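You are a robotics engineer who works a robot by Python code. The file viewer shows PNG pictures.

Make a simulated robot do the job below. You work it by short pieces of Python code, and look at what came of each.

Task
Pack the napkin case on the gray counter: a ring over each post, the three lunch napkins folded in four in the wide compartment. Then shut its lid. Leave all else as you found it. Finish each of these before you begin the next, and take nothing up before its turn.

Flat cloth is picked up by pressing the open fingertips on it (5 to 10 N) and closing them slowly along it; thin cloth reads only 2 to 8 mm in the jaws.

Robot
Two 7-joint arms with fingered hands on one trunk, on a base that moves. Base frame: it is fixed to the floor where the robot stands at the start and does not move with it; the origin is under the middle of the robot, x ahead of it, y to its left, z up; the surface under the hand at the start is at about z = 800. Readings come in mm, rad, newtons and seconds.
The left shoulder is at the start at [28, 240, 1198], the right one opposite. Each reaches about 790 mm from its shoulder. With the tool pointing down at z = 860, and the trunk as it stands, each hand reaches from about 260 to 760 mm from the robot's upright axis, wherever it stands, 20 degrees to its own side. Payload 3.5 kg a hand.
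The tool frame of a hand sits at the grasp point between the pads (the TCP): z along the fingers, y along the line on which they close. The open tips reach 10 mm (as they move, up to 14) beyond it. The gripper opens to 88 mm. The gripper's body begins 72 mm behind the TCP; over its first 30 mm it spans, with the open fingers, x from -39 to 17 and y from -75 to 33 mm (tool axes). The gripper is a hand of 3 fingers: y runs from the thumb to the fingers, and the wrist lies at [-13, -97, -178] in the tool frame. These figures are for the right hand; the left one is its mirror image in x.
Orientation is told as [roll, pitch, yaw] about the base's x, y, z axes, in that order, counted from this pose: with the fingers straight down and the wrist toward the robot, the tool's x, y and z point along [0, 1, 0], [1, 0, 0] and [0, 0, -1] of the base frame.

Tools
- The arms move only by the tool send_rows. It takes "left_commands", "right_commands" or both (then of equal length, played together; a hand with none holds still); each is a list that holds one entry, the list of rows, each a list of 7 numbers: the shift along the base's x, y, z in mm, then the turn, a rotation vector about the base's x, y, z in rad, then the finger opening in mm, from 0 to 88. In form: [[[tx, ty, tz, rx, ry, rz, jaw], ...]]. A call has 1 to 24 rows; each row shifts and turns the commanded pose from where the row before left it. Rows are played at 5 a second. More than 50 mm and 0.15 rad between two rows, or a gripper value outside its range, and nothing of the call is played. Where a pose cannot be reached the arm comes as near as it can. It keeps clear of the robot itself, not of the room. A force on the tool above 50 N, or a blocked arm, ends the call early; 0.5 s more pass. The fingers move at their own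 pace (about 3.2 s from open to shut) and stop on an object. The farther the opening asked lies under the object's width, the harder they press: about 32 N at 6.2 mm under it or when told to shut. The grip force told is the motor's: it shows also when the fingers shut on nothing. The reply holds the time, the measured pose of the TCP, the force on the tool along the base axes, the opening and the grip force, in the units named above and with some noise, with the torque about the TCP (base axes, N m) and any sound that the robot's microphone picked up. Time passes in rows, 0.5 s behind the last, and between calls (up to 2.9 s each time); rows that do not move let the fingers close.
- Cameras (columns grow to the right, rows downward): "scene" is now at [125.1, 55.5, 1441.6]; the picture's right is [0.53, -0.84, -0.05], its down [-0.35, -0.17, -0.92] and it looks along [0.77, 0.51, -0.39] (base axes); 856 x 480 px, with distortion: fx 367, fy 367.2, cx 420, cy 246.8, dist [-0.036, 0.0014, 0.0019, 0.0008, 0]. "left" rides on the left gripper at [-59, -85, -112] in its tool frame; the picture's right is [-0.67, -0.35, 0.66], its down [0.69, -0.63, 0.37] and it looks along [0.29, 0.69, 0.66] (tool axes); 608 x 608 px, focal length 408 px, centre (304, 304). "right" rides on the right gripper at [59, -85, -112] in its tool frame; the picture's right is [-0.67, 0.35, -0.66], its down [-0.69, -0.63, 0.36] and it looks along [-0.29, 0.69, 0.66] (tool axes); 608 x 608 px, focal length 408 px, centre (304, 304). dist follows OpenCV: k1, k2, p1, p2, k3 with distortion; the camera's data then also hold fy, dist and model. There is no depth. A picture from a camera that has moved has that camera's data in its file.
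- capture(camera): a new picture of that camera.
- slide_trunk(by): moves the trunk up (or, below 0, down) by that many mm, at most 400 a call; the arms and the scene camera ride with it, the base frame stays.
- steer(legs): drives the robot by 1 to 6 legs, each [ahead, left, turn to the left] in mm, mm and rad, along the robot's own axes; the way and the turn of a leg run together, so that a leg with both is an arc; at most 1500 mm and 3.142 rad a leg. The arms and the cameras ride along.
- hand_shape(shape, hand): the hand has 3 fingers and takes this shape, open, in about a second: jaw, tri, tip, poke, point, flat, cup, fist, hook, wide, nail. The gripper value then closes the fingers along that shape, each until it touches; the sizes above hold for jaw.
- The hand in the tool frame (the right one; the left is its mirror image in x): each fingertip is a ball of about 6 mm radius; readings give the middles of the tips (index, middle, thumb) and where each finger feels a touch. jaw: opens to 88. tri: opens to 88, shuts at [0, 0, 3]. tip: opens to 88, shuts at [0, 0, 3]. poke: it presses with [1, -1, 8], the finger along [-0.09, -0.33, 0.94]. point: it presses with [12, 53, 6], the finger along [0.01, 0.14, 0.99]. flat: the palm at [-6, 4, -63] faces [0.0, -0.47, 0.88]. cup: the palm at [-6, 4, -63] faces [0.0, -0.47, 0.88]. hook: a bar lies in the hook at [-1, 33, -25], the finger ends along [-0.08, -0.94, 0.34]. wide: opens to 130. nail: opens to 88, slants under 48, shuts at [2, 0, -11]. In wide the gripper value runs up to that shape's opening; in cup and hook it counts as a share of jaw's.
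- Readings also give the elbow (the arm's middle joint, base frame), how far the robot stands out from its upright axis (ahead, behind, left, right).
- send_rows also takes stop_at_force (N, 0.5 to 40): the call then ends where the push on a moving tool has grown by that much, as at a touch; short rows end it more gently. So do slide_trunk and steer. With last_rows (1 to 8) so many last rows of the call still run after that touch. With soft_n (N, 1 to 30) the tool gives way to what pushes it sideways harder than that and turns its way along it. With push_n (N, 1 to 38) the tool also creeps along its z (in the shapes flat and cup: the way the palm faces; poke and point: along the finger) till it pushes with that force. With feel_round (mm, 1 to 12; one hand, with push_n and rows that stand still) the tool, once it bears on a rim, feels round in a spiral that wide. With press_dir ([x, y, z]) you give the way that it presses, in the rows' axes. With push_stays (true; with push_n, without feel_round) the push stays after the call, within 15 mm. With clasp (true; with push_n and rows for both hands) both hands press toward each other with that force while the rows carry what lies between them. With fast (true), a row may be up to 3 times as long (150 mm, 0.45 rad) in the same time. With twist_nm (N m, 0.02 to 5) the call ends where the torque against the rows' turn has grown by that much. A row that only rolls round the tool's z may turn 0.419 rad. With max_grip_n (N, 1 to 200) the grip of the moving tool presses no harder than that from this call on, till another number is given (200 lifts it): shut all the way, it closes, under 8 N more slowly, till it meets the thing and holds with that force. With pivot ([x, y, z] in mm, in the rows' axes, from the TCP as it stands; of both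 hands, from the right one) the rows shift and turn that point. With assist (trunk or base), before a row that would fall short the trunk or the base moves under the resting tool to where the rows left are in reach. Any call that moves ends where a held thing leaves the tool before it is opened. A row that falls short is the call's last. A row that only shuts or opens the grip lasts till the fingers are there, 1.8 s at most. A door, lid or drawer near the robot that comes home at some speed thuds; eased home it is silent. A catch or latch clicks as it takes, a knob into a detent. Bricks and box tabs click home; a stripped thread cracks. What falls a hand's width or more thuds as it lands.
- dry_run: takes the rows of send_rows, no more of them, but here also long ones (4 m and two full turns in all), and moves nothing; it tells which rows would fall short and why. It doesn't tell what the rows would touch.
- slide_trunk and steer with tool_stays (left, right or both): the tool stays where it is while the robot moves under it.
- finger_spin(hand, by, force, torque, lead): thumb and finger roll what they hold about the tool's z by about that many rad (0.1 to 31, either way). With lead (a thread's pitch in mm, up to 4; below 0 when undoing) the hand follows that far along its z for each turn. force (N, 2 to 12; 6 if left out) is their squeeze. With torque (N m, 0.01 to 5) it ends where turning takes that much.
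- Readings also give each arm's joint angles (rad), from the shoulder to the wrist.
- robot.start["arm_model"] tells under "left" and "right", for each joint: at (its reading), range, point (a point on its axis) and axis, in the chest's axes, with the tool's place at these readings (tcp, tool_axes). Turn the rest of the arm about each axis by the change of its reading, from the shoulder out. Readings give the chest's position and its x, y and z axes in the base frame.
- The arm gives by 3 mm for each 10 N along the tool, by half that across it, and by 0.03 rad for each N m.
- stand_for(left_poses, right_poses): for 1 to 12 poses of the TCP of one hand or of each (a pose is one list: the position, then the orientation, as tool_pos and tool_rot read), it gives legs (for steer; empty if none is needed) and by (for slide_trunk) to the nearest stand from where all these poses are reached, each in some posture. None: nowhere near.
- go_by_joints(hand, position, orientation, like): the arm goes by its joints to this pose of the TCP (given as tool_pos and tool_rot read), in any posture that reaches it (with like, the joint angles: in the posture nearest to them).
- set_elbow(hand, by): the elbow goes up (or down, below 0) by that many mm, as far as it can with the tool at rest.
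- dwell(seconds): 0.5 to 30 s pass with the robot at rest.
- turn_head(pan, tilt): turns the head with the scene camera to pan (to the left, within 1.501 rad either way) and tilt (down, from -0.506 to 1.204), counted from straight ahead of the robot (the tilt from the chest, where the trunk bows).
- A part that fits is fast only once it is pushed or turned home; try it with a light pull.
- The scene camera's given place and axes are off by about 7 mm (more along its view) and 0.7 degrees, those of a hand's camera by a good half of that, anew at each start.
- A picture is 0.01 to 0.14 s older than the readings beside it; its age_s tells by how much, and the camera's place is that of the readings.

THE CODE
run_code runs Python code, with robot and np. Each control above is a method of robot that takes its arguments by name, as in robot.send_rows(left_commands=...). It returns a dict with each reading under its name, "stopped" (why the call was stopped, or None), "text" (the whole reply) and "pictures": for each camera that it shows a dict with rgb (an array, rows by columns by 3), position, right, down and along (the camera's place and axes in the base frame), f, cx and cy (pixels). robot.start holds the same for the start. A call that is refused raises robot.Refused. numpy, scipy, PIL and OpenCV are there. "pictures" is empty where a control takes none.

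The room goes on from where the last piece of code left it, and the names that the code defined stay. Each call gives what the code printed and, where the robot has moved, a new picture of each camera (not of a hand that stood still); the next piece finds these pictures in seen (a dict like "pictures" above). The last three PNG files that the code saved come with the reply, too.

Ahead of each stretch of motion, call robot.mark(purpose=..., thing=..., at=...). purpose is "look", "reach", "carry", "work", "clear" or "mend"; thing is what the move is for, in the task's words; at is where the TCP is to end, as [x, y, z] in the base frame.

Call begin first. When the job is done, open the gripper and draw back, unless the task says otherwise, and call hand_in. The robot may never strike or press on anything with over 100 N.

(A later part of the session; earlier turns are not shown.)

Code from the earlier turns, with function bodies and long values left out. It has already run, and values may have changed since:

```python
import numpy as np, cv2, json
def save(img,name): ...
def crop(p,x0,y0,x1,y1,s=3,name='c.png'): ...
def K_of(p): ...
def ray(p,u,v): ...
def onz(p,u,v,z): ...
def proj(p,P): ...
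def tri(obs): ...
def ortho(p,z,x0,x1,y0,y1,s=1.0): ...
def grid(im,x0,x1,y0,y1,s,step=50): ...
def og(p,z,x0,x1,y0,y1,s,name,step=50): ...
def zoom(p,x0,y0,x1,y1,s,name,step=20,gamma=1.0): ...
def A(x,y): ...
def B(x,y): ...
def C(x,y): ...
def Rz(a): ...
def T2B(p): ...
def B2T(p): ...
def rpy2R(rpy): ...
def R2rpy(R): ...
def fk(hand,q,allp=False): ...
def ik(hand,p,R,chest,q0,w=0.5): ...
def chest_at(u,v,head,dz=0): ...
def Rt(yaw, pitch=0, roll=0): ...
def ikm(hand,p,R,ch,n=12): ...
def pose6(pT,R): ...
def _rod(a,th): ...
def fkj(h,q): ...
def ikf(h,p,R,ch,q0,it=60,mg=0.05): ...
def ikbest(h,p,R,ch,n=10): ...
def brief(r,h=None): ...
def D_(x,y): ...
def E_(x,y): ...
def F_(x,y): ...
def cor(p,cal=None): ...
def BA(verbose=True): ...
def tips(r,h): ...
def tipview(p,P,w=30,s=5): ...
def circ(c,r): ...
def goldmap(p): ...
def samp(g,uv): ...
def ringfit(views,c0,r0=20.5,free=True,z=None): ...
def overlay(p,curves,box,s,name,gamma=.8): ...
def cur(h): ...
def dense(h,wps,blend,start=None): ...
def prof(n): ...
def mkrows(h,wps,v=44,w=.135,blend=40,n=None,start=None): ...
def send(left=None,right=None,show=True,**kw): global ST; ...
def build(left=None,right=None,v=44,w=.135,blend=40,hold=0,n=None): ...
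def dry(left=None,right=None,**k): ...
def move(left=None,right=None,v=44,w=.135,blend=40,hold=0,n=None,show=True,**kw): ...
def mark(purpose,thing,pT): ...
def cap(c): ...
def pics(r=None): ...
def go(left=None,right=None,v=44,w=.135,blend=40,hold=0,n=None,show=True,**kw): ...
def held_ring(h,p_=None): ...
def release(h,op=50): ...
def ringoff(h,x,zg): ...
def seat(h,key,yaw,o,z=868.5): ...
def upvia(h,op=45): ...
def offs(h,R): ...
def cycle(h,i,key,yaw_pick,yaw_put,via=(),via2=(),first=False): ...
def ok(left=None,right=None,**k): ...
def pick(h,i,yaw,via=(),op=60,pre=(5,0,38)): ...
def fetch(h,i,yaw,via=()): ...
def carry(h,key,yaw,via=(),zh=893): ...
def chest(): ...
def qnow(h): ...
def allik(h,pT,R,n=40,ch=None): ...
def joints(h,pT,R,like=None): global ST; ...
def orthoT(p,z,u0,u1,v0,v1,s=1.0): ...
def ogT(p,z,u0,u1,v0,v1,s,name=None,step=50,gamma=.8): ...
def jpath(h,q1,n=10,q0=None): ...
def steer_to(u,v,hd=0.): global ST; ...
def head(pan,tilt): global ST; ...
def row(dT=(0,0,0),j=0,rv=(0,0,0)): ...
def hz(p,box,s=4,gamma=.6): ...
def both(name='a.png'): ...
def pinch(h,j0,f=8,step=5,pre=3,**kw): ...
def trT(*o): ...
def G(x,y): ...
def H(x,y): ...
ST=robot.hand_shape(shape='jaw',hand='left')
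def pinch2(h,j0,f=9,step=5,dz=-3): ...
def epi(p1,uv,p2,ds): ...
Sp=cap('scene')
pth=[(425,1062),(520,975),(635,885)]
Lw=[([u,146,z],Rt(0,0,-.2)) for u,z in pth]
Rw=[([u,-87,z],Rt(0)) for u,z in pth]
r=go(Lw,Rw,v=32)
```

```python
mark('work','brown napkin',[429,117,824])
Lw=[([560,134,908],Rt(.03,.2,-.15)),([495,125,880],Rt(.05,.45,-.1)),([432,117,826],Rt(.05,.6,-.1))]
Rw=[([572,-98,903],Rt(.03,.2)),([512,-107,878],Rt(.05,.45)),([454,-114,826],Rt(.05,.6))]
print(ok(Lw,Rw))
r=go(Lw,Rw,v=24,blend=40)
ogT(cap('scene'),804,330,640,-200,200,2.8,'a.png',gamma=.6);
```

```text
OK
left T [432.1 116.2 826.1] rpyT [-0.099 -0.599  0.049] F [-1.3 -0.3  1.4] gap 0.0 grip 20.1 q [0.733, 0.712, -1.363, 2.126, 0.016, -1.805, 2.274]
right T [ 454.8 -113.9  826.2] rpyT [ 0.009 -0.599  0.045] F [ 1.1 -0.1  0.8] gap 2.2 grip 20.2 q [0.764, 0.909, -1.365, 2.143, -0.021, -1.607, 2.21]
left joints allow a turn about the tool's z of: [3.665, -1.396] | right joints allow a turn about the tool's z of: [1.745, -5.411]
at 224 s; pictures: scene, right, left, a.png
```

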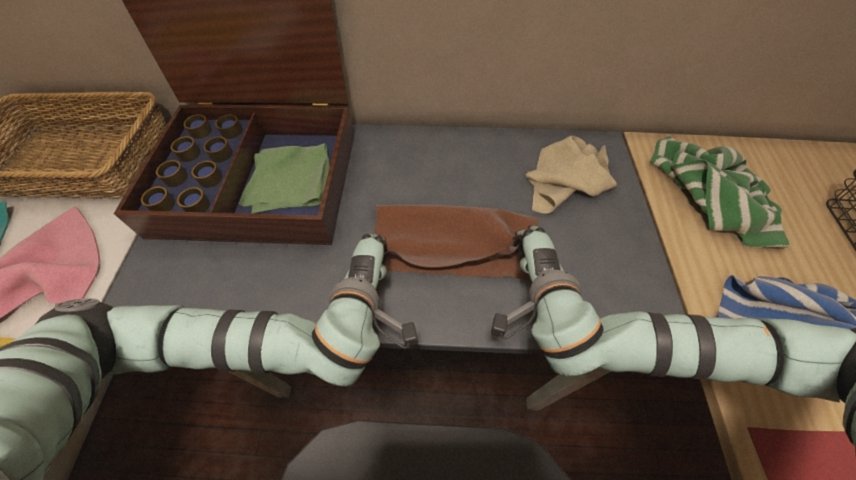

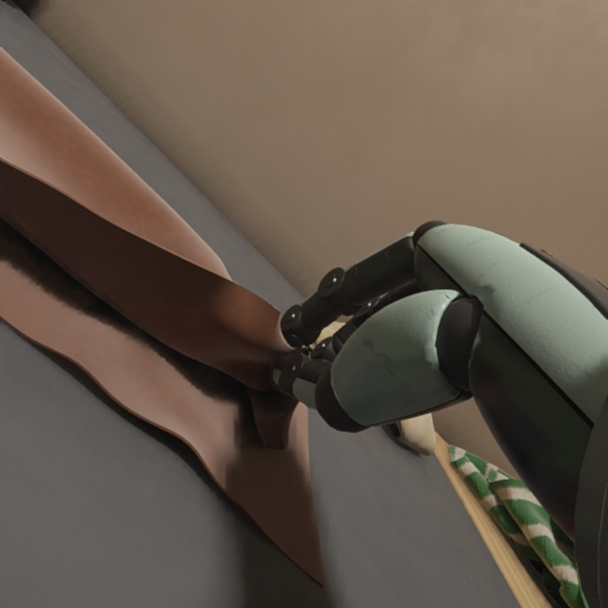

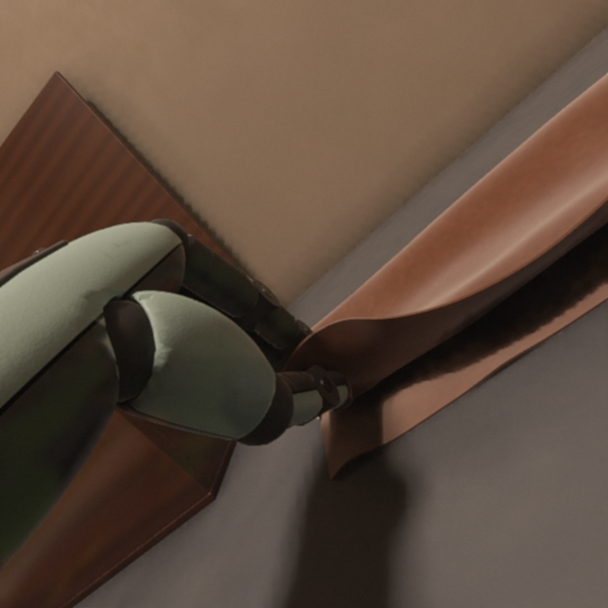

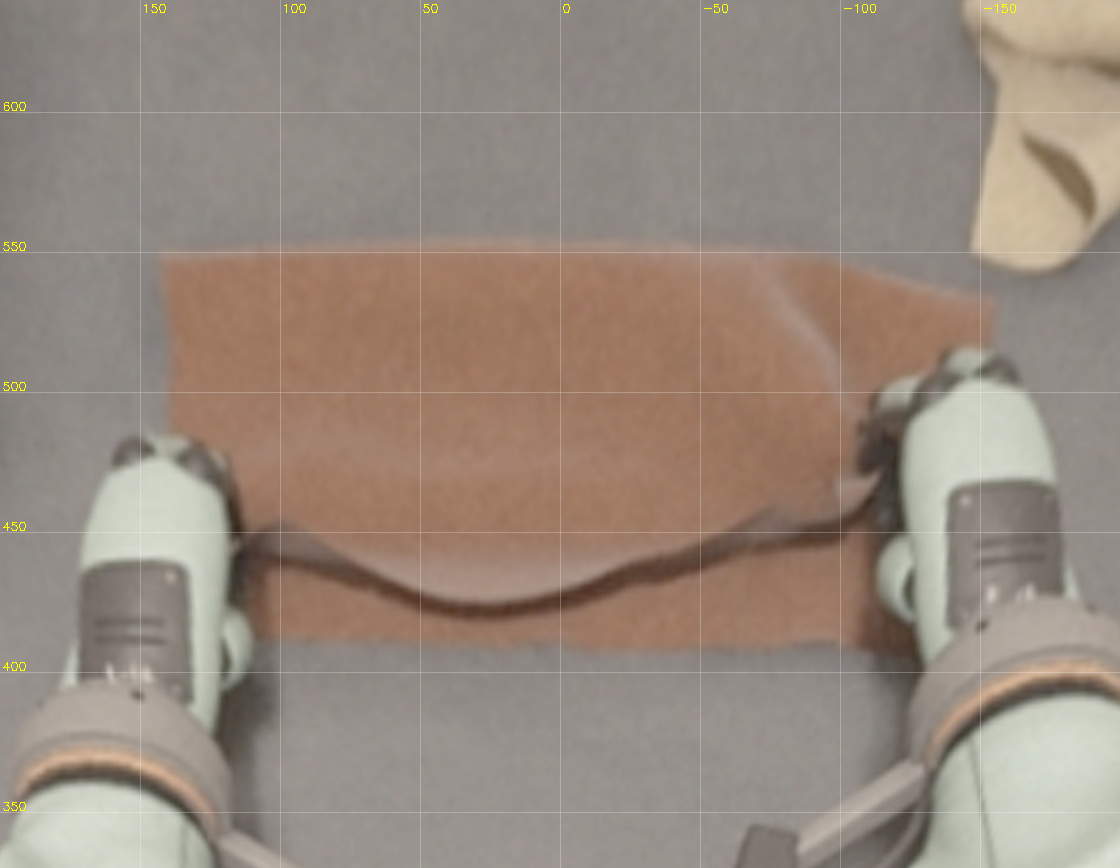

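```python
Lp=cap('left');Rp=cap('right')
print('NL',B2T(onz(cor(Lp),333,479,801)).round(1),'NR',B2T(onz(cor(Rp),324,587,801)).round(1))
save(np.hstack([hz(Lp,(260,280,460,500),3.5,.5),hz(Rp,(170,240,370,600),770/360,.5)[:770]]) if False else hz(Lp,(260,280,460,500),3.5,.5),'a.png');save(hz(Rp,(150,240,400,600),3,.5),'b.png')
```

```text
NL [414.8 130.7 801. ] NR [ 404.3 -152.9  801. ]
at 225 s; pictures: a.png, b.png
```

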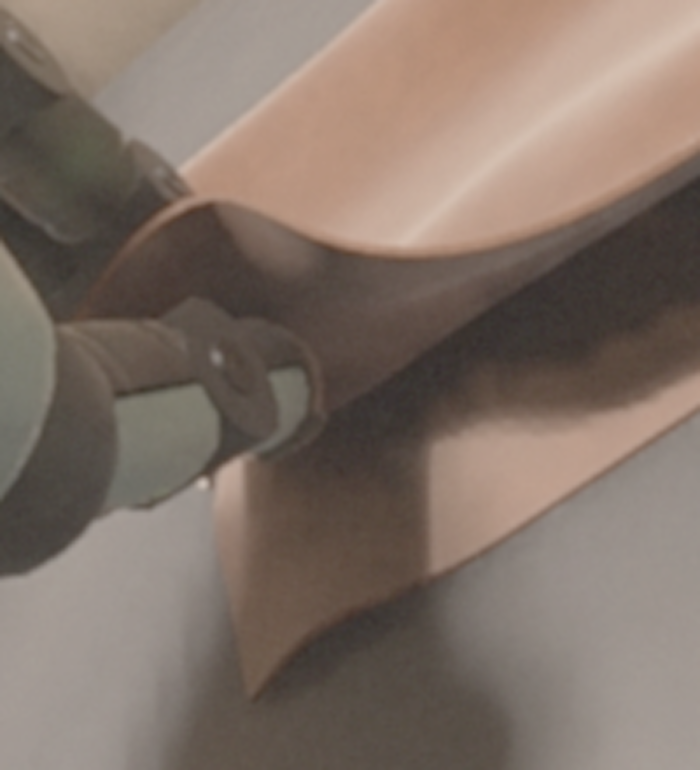

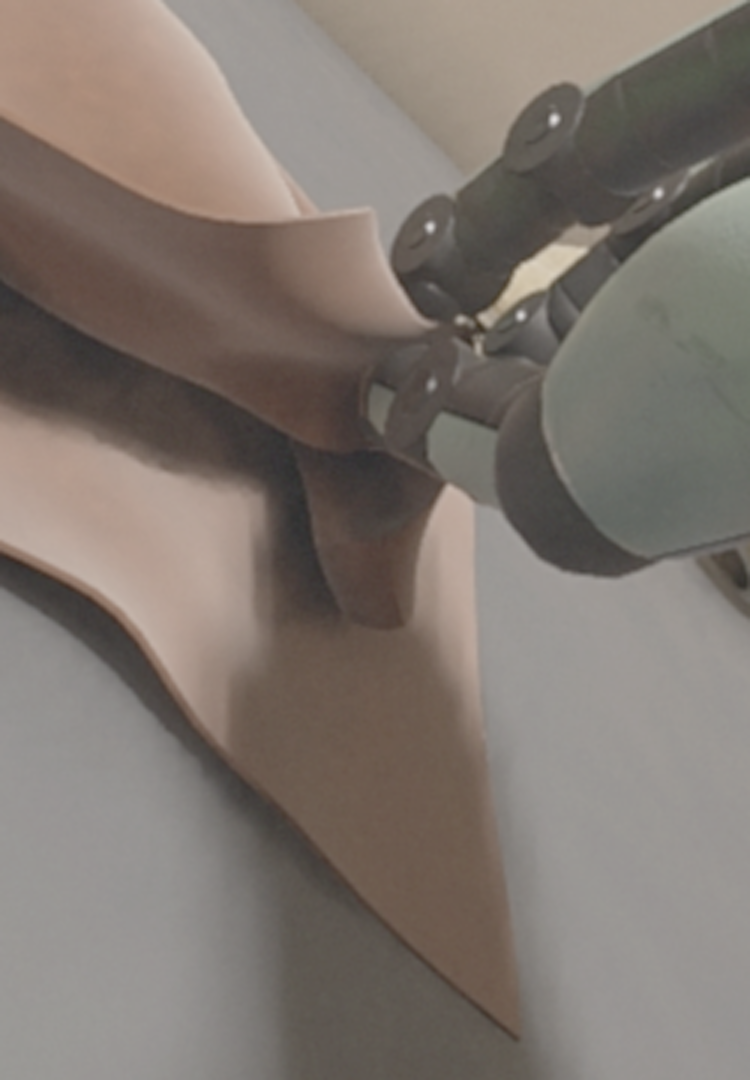

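```python
r=go([([435,114,823],)],[([441,-117,823],)],v=10,show=False)
mark('clear','brown napkin',[385,114,880])
rows=[row(j=12),row(j=22),row((-6,0,4),26),row((-14,0,13),26),row((-18,0,22),26,(0,.08,0)),row((-8,0,22),26,(0,.12,0))]
r=send(left=rows,right=rows)
Sp=cap('scene');ogT(Sp,804,330,640,-200,200,2.8,'a.png',gamma=.6);
```

```text
left T [388.9 114.1 884. ] rpyT [-0.084 -0.401  0.038] F [-2.6 -0.8 -1.6] gap 23.7 grip 0.1 q [0.665, 0.677, -1.126, 2.403, 0.44, -2.093, 2.119]
right T [ 394.7 -117.3  883.8] rpyT [ 0.012 -0.396  0.045] F [ 0.5  0.5 -1. ] gap 25.2 grip 0.0 q [0.73, 0.988, -1.182, 2.484, 0.438, -1.866, 2.101]
left joints allow a turn about the tool's z of: [3.491, -1.047] | right joints allow a turn about the tool's z of: [1.396, -1.92]
at 228 s; pictures: scene, right, left, a.png
```

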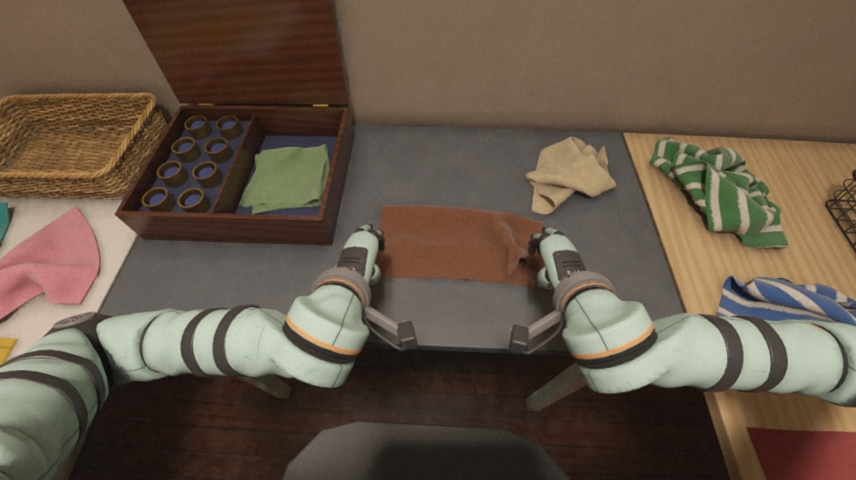

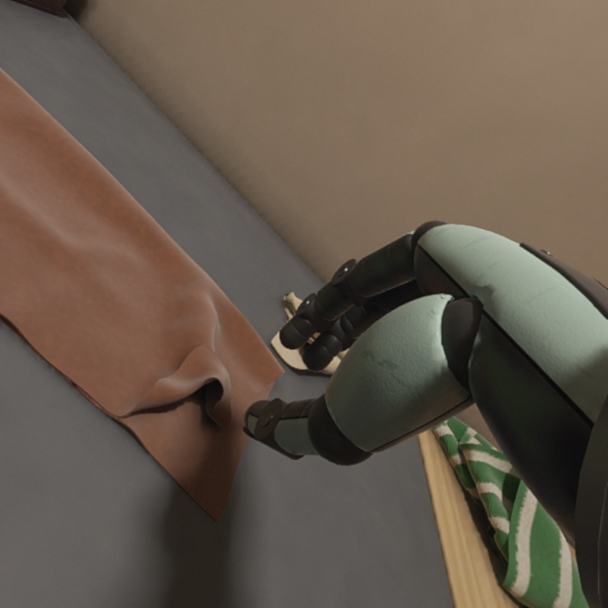

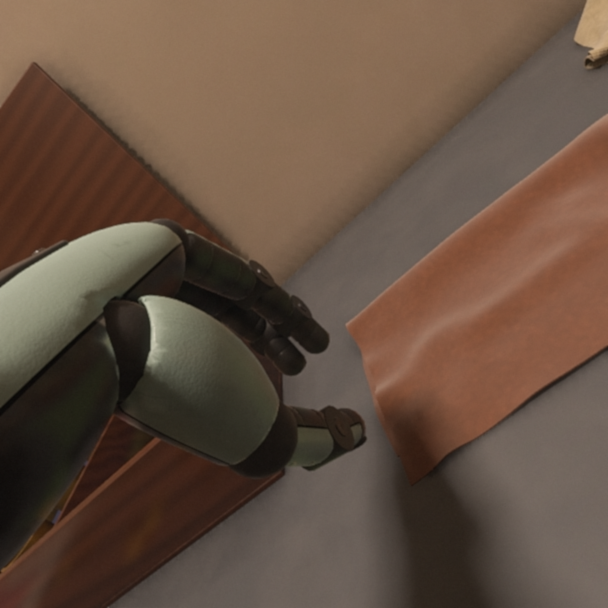

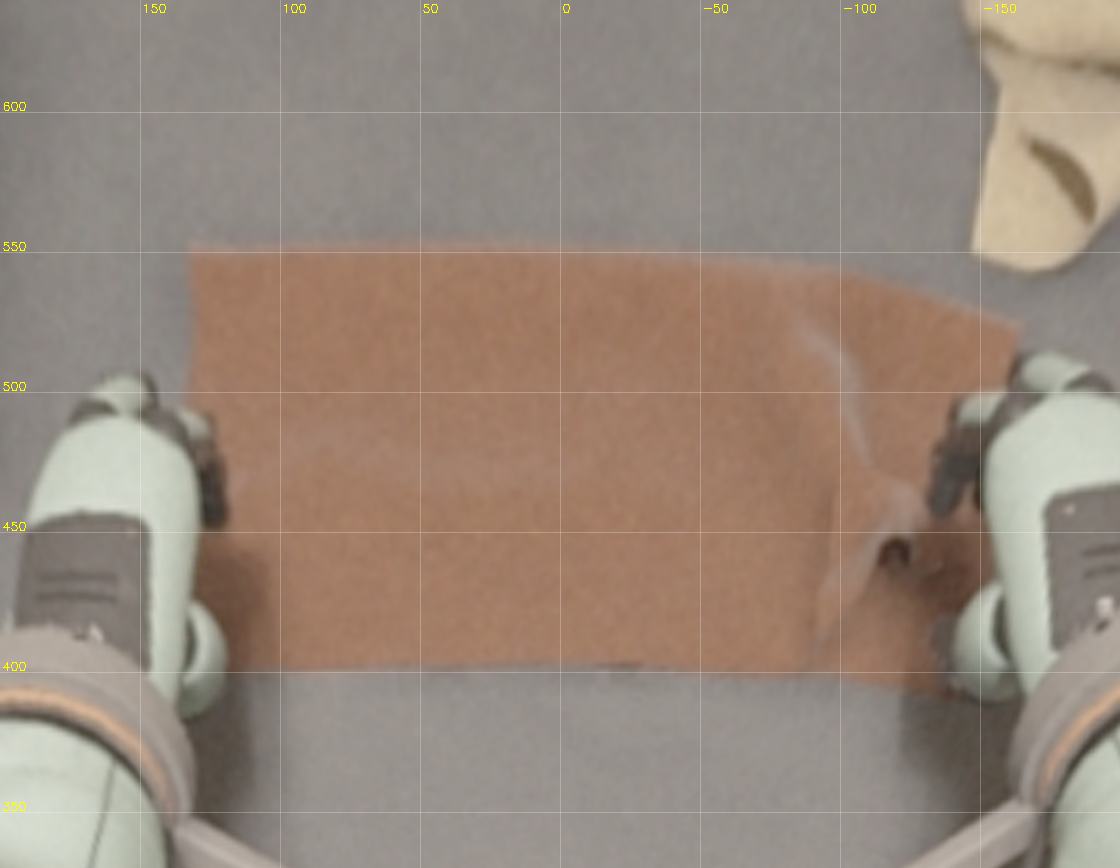

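```python
Rp=cap('right');Sp=cap('scene')
zoom(Rp,90,270,310,540,4.5,'a.png',step=10,gamma=.5);zoom(Sp,485,200,565,300,10,'b.png',step=10,gamma=.5)
```

```text
at 228 s; pictures: a.png, b.png
```

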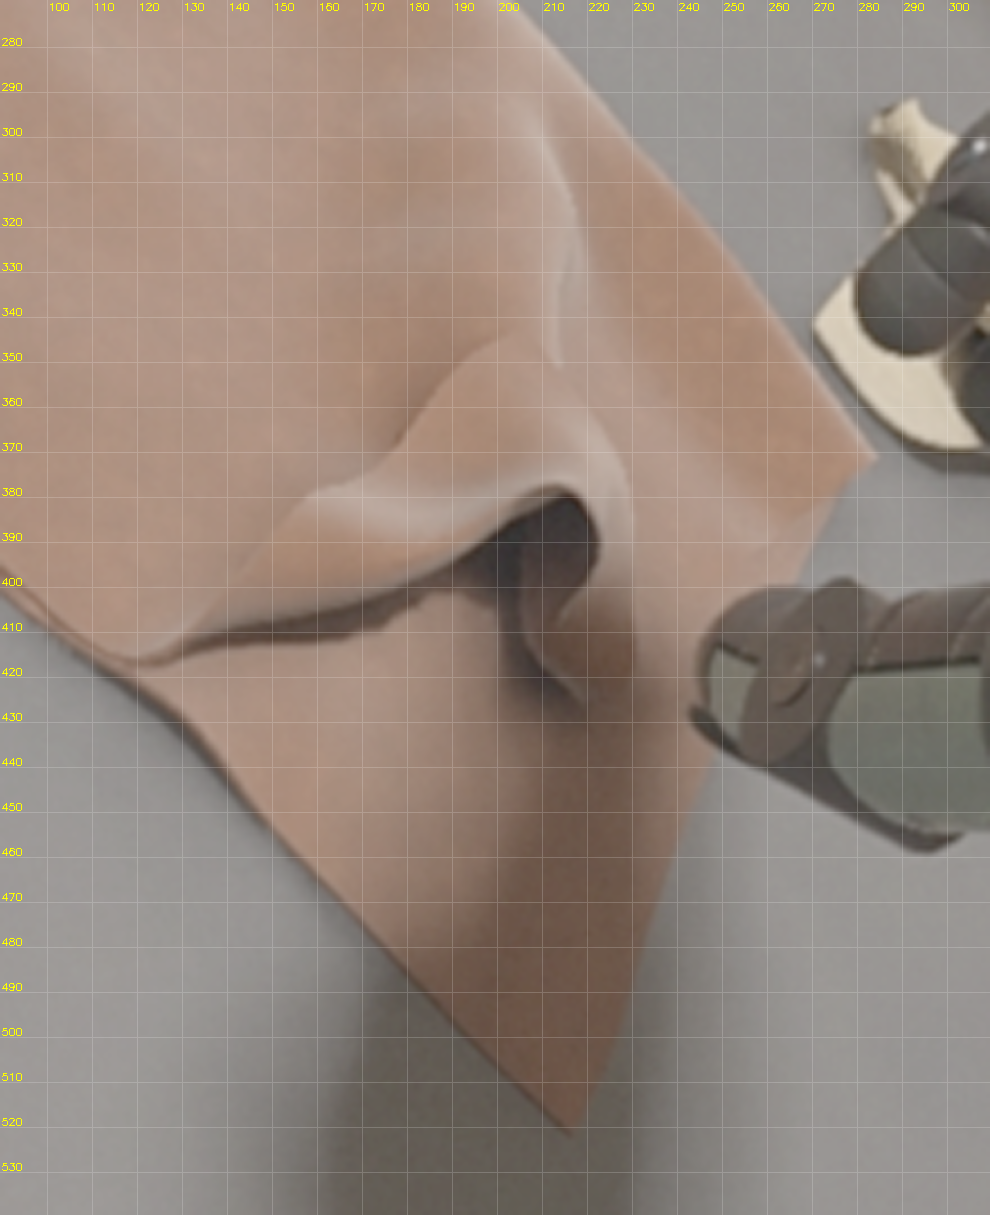

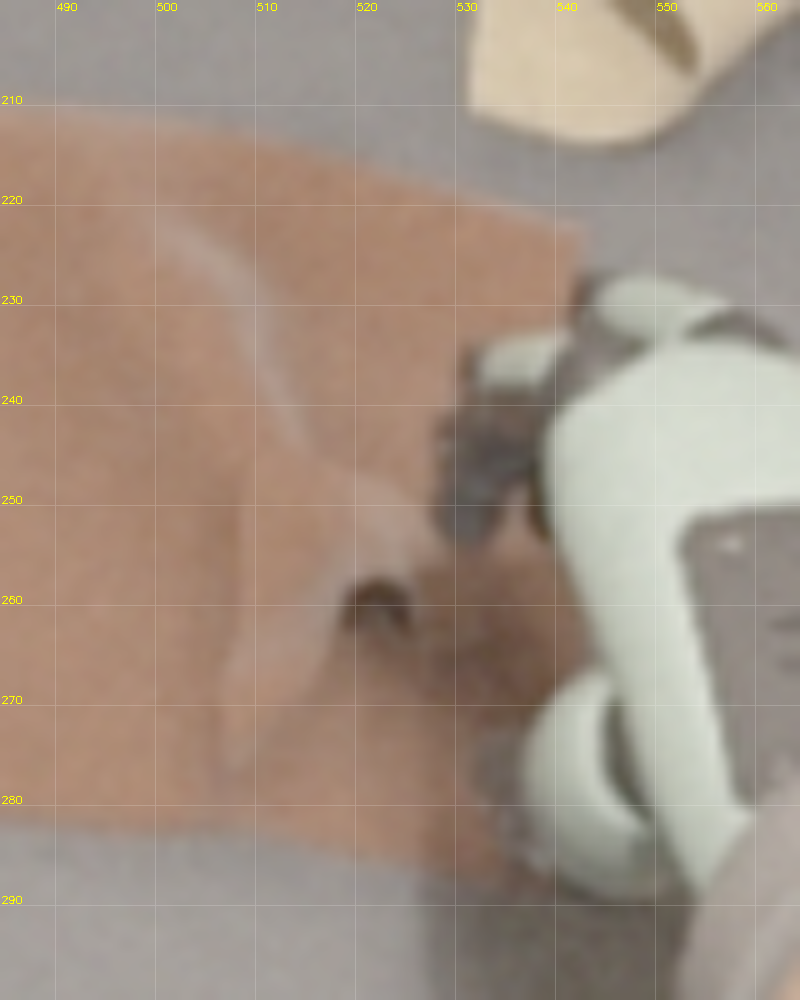

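```python
print('arch',trT((Rp,212,378),(Sp,521.7,257.3)))
print('edge start',trT((Rp,122,417),(Sp,506,280)))
print('tip?',trT((Rp,203,344),(Sp,509,246)))
for nm,uv in (('tip',(203,344)),('notch',(175,372)),('k',(157,380)),('curl',(228,385)),('curlend',(215,408)),('low',(219,426))):
    o,Dr=ray(cor(Rp),*uv);print(nm,[(B2T(o+Dr*(z-o[2])/Dr[2]).round(0).tolist(),proj(cor(Sp),o+Dr*(z-o[2])/Dr[2])[0].round(1).tolist()) for z in (804,812,820,828)])
print('NR',B2T(onz(cor(Rp),216,521,801)).round(1),'FR',B2T(onz(cor(Rp),284,371,804)).round(1))
Lp=cap('left');print('NL',B2T(onz(cor(Lp),411,486,802)).round(1),'FL',B2T(onz(cor(Lp),346,325,806)).round(1))
```

```text
arch (array([ 434.8, -111.4,  826.8]), [2.8, 0.9])
edge start (array([406.4, -90.2, 798.6]), [0.9, 0.2])
tip? (array([460.1, -96.6, 820.3]), [2.2, 0.7])
tip [([484.0, -102.0, 804.0], [509.8, 239.4]), ([472.0, -100.0, 812.0], [510.1, 242.5]), ([461.0, -98.0, 820.0], [510.5, 245.6]), ([449.0, -96.0, 828.0], [510.8, 248.9])]
notch [([447.0, -97.0, 804.0], [508.8, 257.6]), ([437.0, -95.0, 812.0], [509.2, 260.1]), ([428.0, -94.0, 820.0], [509.5, 262.7]), ([418.0, -92.0, 828.0], [509.9, 265.4])]
k [([433.0, -92.0, 804.0], [506.2, 264.5]), ([424.0, -90.0, 812.0], [506.7, 266.8]), ([415.0, -89.0, 820.0], [507.2, 269.1]), ([407.0, -88.0, 828.0], [507.7, 271.6])]
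curl [([470.0, -129.0, 804.0], [526.2, 246.9]), ([459.0, -126.0, 812.0], [526.0, 249.7]), ([448.0, -122.0, 820.0], [525.8, 252.7]), ([437.0, -119.0, 828.0], [525.5, 255.7])]
curlend [([446.0, -128.0, 804.0], [526.8, 258.7]), ([436.0, -124.0, 812.0], [526.6, 261.2]), ([427.0, -121.0, 820.0], [526.3, 263.7]), ([417.0, -118.0, 828.0], [526.0, 266.4])]
low [([437.0, -134.0, 804.0], [531.3, 263.4]), ([428.0, -131.0, 812.0], [530.9, 265.8]), ([419.0, -127.0, 820.0], [530.5, 268.2]), ([410.0, -124.0, 828.0], [530.0, 270.7])]
NR [ 391.5 -153.3  801. ] FR [ 529.8 -167.1  804. ]
NL [398.8 128.3 802. ] FL [555.5 133.4 806. ]
at 228 s; pictures: none, as the robot has not moved
```

```python
mark('mend','brown napkin',[490,-110,885])
w=[([490,-110,885],Rt(.75,0),26)]
print(ok(right=w));r=go(right=w,v=36)
Rp2=cap('right');a=ogT(Rp2,815,370,550,-190,-40,5,'a.png',step=10,gamma=.5)
```

```text
OK
right T [ 489.9 -110.1  885.2] rpyT [ 0.002 -0.005  0.751] F [-0.4 -0.3 -0.2] gap 25.2 grip 0.1 q [1.33, 1.14, -1.421, 1.943, 1.297, -0.792, 0.764]
right joints allow a turn about the tool's z of: [1.571, -4.538]
at 230 s; pictures: scene, right, a.png
```

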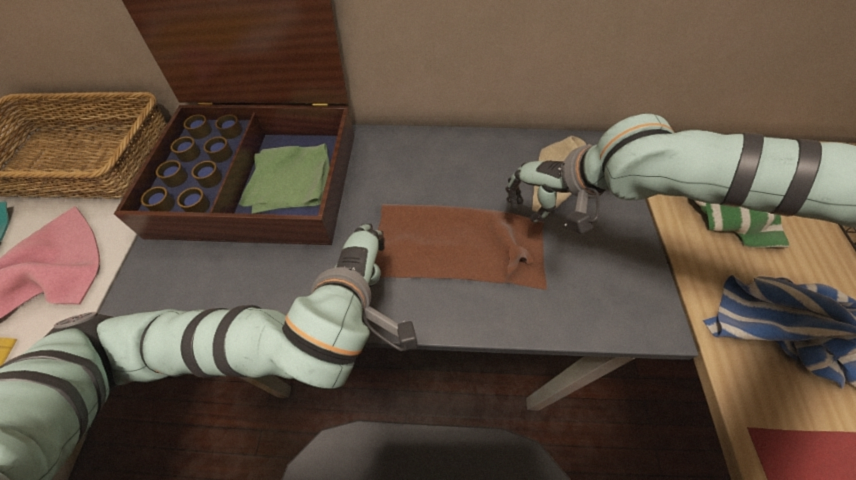

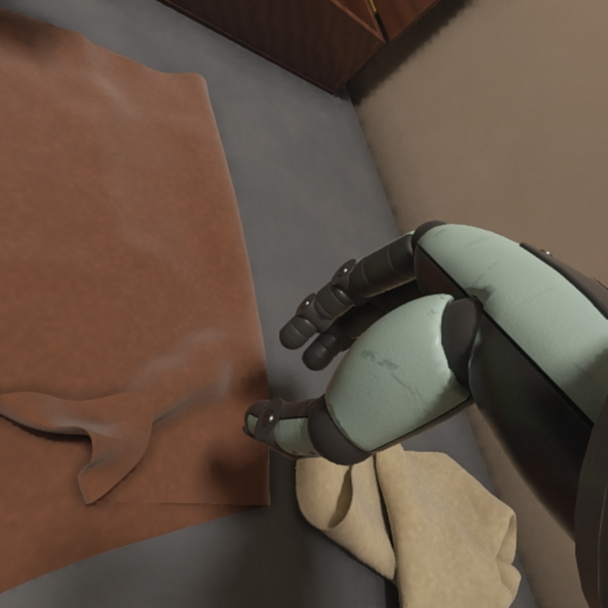

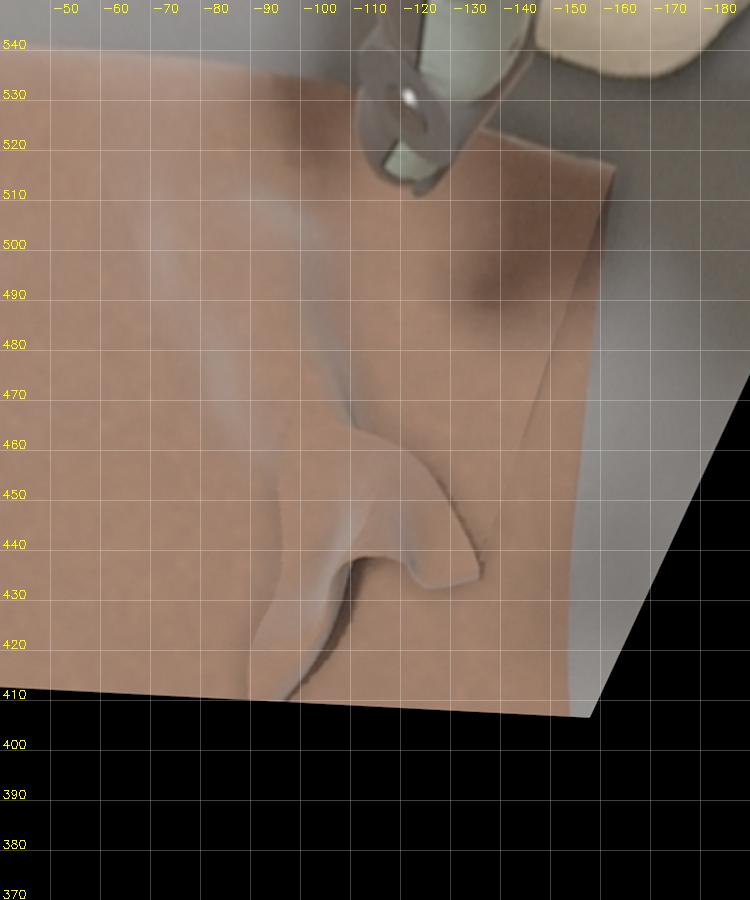

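```python
Rs=Rt(.6,-.25);ft=np.array([-2,43.5,2.7])
def atf(p,R=Rs,ft=ft): return np.array(p,float)-B2T(R@ft)
w=[(atf([490,-83,850]),Rs,76)]
r=go(right=w,v=30,hold=6,show=False);T=B2T(tips(r,'right').T).T;print(T.round(1),r['right_fingertips'])
ft=np.mean(r['right_fingertips'][:2],0)
w=[(atf([488,-84,812],Rs,ft),Rs),(atf([480,-89,811],Rs,ft),),(atf([412,-135,811],Rs,ft),)]
r=go(right=w,v=10,blend=6)
print(B2T(tips(r,'right').T).T.round(1))
ogT(cap('scene'),804,350,570,-200,-20,4,'a.png',gamma=.6,step=20);
```

```text
[[ 486.5  -78.2  849.4]
 [ 494.1  -89.1  850.5]
 [ 418.6 -130.2  871.7]] [[4.3, 43.8, 3.6], [-9.0, 43.6, 2.5], [-0.3, -44.5, 2.9]]
right T [ 376.2 -156.4  824.8] rpyT [0.003 0.255 0.602] F [1.9 0.8 1.2] gap 77.0 grip 0.0 q [1.25, 1.227, -1.56, 2.208, 1.173, -1.042, 1.176]
right joints allow a turn about the tool's z of: [1.222, -4.887]
[[ 407.9 -129.4  810.3]
 [ 415.5 -140.3  811.4]
 [ 340.3 -181.5  833.2]]
at 236 s; pictures: scene, right, a.png
```

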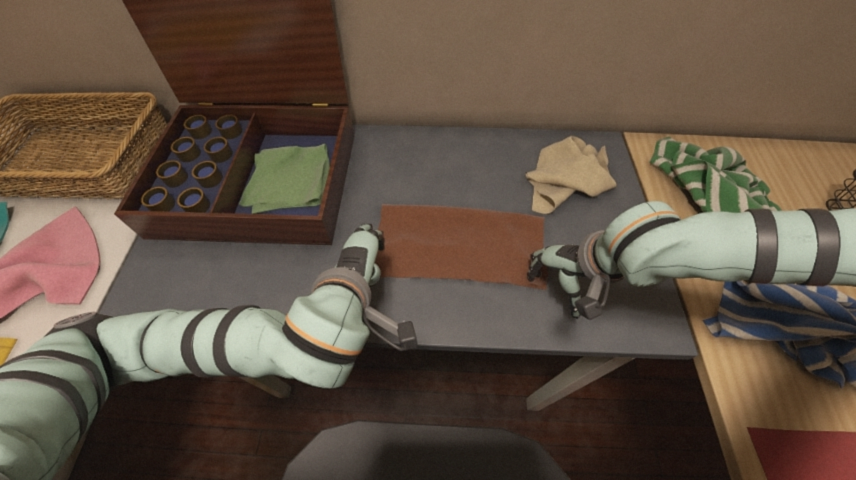

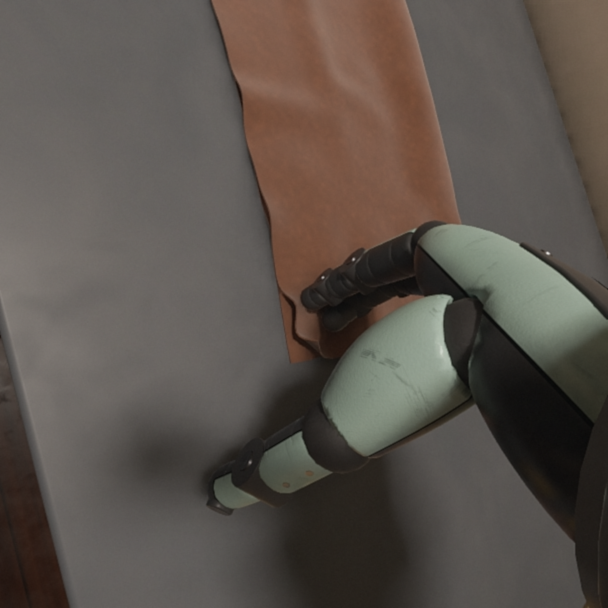

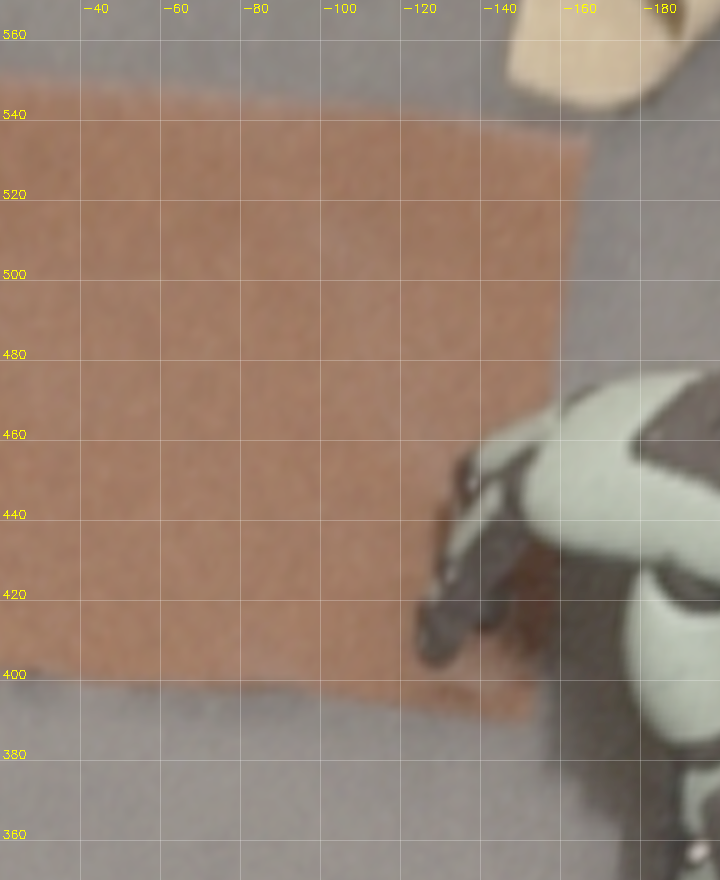

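```python
p0=cur('right')[0]
r=send(right=[row((-6,-4,0),76),row((-2,-1,-4),76),row(j=76),row(j=76)])
mark('clear','brown napkin',[440,-270,930])
Lw=[([470,150,885],Rt(-1.2),36)]
Rw=[(cur('right')[0]+[0,0,40],),([440,-270,930],Rt(.5),40)]
print(ok(Lw,Rw));r=go(Lw,Rw)
Sp=cap('scene');ogT(Sp,804,330,640,-200,200,2.8,'a.png',gamma=.6);
```

```text
right T [ 368.8 -161.2  821.7] rpyT [0.004 0.251 0.604] F [1.4 0.4 4.4] gap 76.6 grip 0.0 q [1.227, 1.248, -1.562, 2.231, 1.138, -1.033, 1.183]
right joints allow a turn about the tool's z of: [1.222, -4.887]
OK
left T [470.5 150.1 885.1] rpyT [-0.002  0.005 -1.194] F [-2.4 -0.3  0. ] gap 32.6 grip 0.1 q [1.471, 1.107, -1.588, 1.852, 1.834, -0.635, -0.079]
right T [ 439.6 -270.2  929. ] rpyT [-0.003  0.004  0.494] F [ 0.7  1.8 -0.3] gap 38.5 grip 0.1 q [1.293, 1.681, -1.456, 2.166, 1.407, -0.66, 0.674]
left joints allow a turn about the tool's z of: [4.189, 0.0] | right joints allow a turn about the tool's z of: [1.571, 0.0]
at 239 s; pictures: scene, right, left, a.png
```

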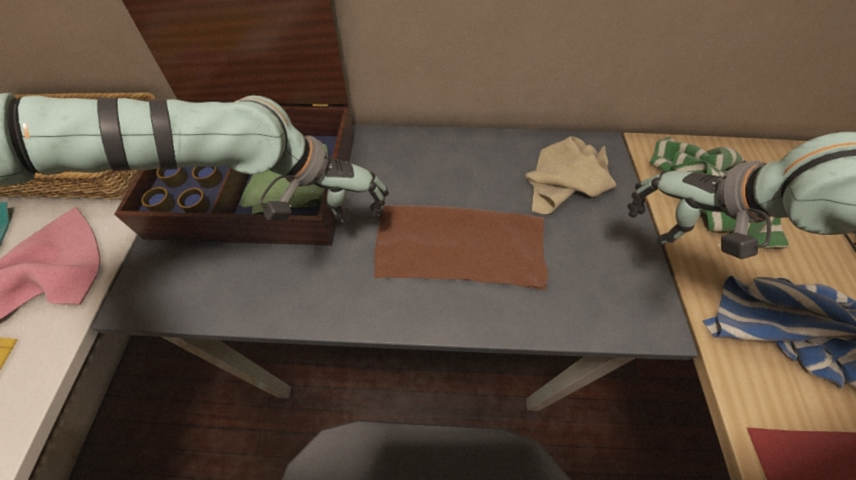

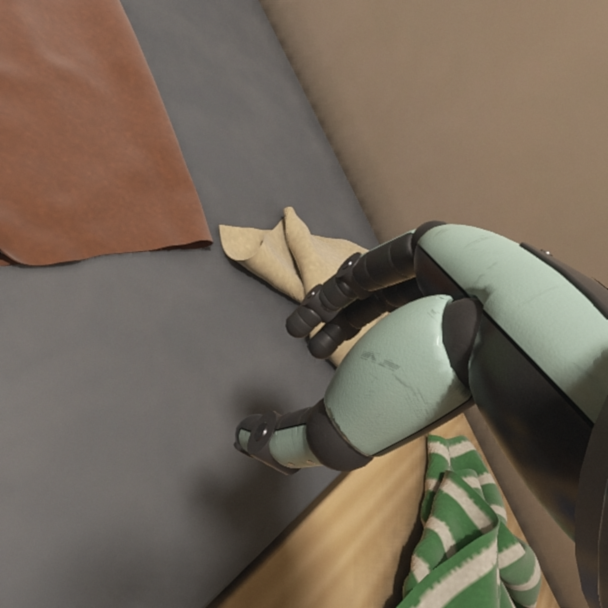

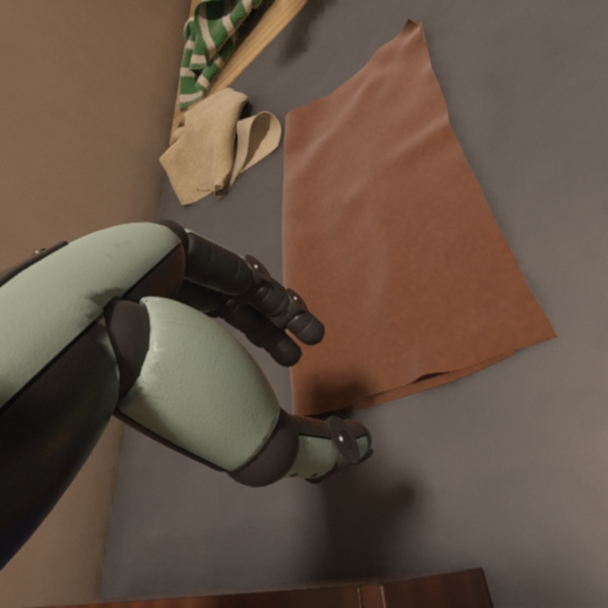

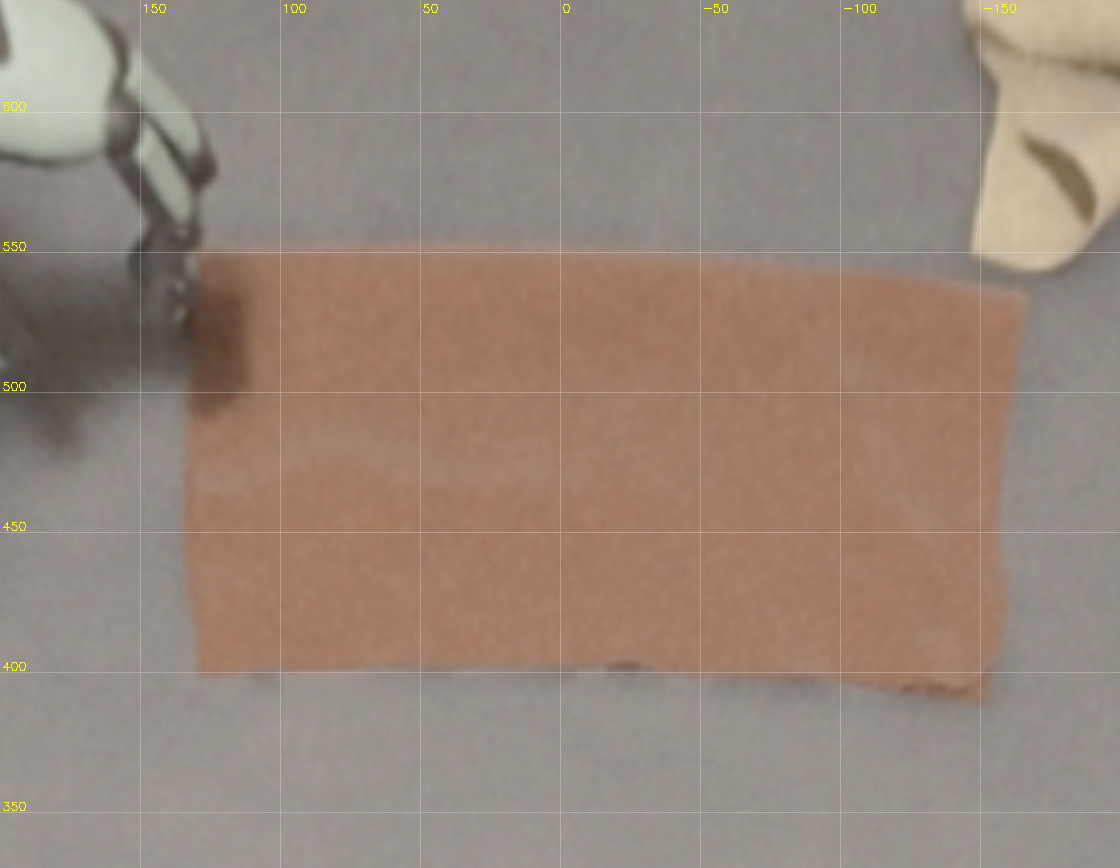

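```python
print(B2T(ST['left_elbow']),B2T(ST['right_elbow']))
mark('reach','brown napkin',[475,97,815])
r=steer_to(38,-20)
R2=Rt(-1.60,-.02);g=np.array([475.,97,816])
w=[(g+[5,2,30],R2,36),(g,R2)]
fold=[([472,70,860],Rt(-1.6,-.1)),([468,-10,915],Rt(-1.62,-.25)),([465,-75,880],Rt(-1.63,-.45)),([462,-125,826],Rt(-1.64,-.5))]
print(ok(w),ok(w+fold))
```

```text
[ 290.89126417  459.960077   1174.        ] [ 151.22330217 -489.7545435  1220.        ]
left T [516.7 102.2 885.5] rpyT [ 0.     0.003 -1.196] F [-3.  -1.3 -1. ] gap 32.6 grip 0.2 q [1.471, 1.107, -1.588, 1.854, 1.829, -0.635, -0.073]
right T [ 484.7 -318.   929.4] rpyT [-0.005  0.003  0.492] F [ 0.3 -0.4  0.9] gap 38.5 grip 0.1 q [1.293, 1.681, -1.456, 2.168, 1.405, -0.66, 0.677]
base [ 37.9 -19.6   0. ] 0.001229923173458436
OK OK
at 241 s; pictures: scene, right, left
```

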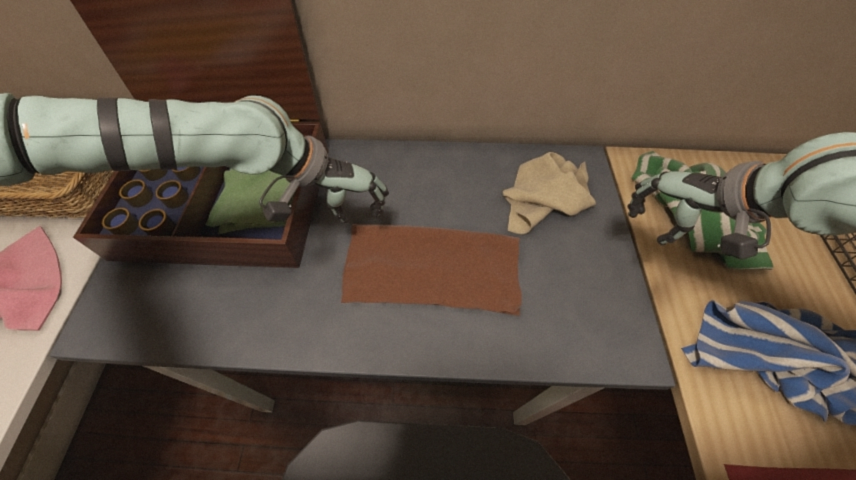

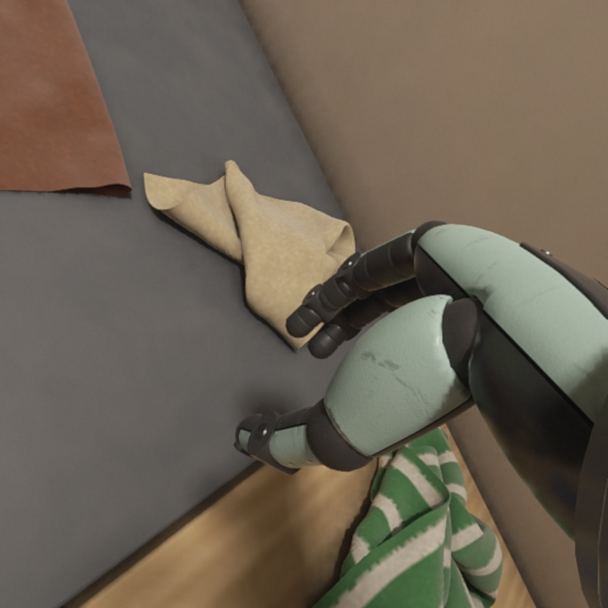

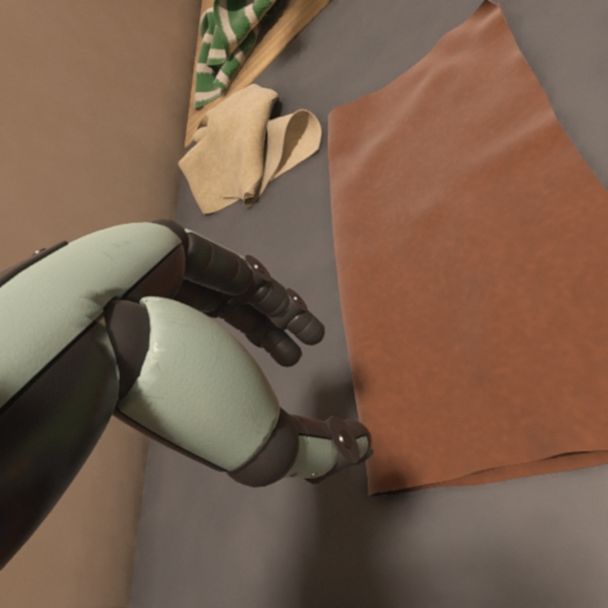

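```python
pics();BE=[dict(seen['scene']),dict(seen['right']),dict(seen['left'])]
print('left edge',[B2T(onz(cor(seen['left']),u,v,803)).round(1) for u,v in ((369,495),(500,468),(500,482))])
r=go(w,v=26,blend=15)
mark('work','brown napkin',[462,-125,826])
r=pinch2('left',36,f=8,dz=-3)
Sp=cap('scene');ogT(Sp,804,330,640,-200,200,2.2,'a.png',gamma=.6);
```

```text
left edge [array([553.3, 129.9, 803. ]), array([486.9, 129.5, 803. ]), array([488.7, 134.7, 803. ])]
left T [475.4  96.6 815.5] rpyT [-0.002  0.024 -1.599] F [-0.7 -1.1 -0.2] gap 32.6 grip 0.1 q [1.264, 1.0, -1.499, 1.758, 2.042, -0.78, -0.634]
left joints allow a turn about the tool's z of: [3.84, -0.175]
left T [474.8  95.6 810.6] rpyT [-0.002  0.017 -1.597] F [-1.7 -2.8  7.1] gap 35.5 grip 0.0 q [1.248, 0.991, -1.494, 1.747, 2.04, -0.773, -0.648]
left joints allow a turn about the tool's z of: [3.84, -0.175]
[[-5.0, 23.5, 3.2], [9.1, 24.4, 2.3], [0.4, -24.8, 3.2]]
left T [476.2  95.7 809.5] rpyT [-0.002  0.021 -1.595] F [-0.  -1.2  8.9] gap 7.0 grip 19.3 q [1.248, 0.99, -1.494, 1.742, 2.039, -0.775, -0.648]
left joints allow a turn about the tool's z of: [3.84, -0.175]
[[-6.6, 7.1, 1.8], [9.2, 8.3, 2.4], [-1.8, -4.2, 0.0]]
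at 248 s; pictures: scene, left, a.png
```

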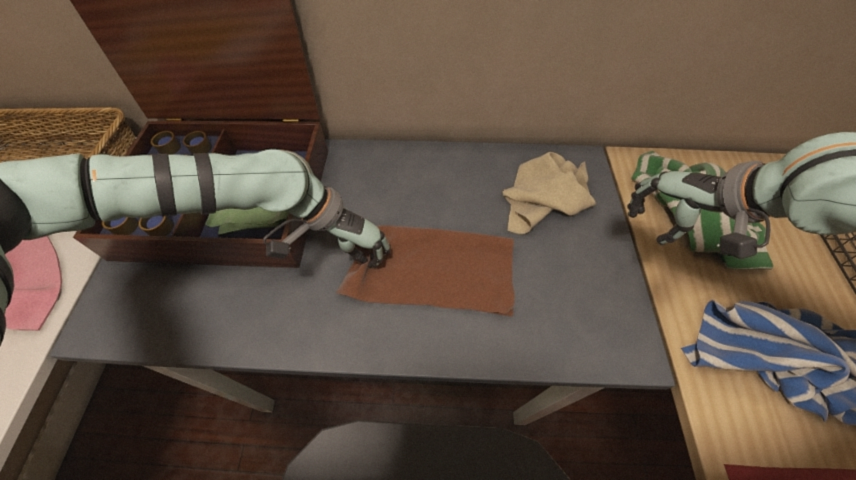

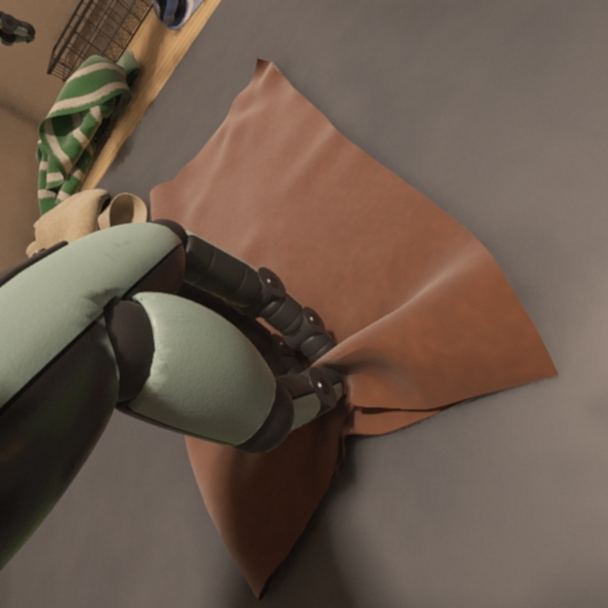

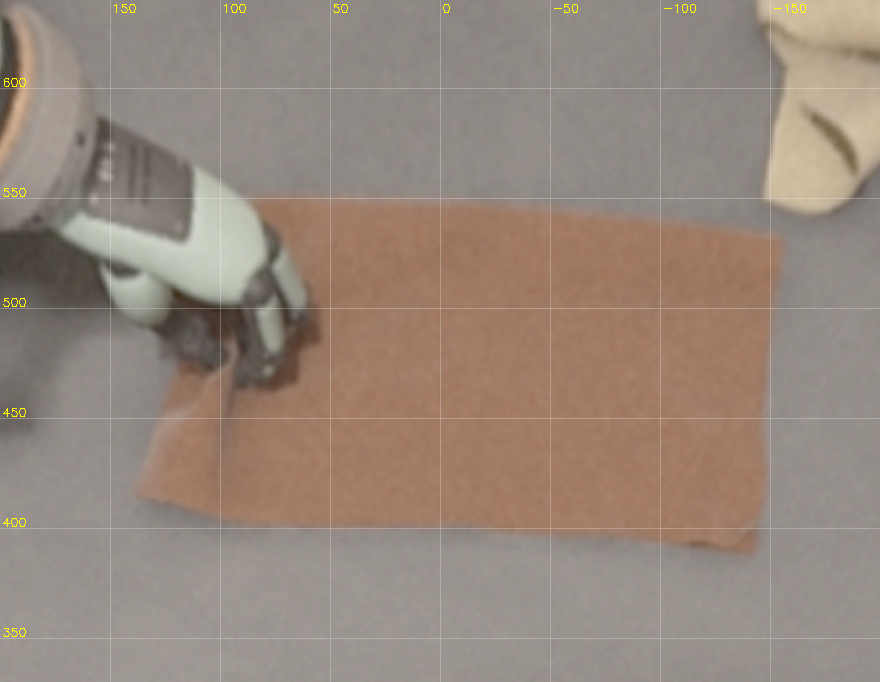

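```python
fold=[([473,65,858],Rt(-1.6,-.08)),([469,-5,902],Rt(-1.62,-.25)),([464,-65,870],Rt(-1.63,-.42)),([461,-113,826],Rt(-1.64,-.5))]
r=go(fold,v=28,blend=30)
Sp=cap('scene');ogT(Sp,808,330,640,-220,100,3,'a.png',gamma=.6);
```

```text
left T [ 460.1 -111.7  822. ] rpyT [ 0.002  0.497 -1.649] F [-4.3  0.5 -0.9] gap 6.7 grip 19.8 q [1.689, 0.164, -1.721, 1.248, 2.018, -1.159, 0.052]
left joints allow a turn about the tool's z of: [0.698, -0.873]
at 251 s; pictures: scene, left, a.png
```

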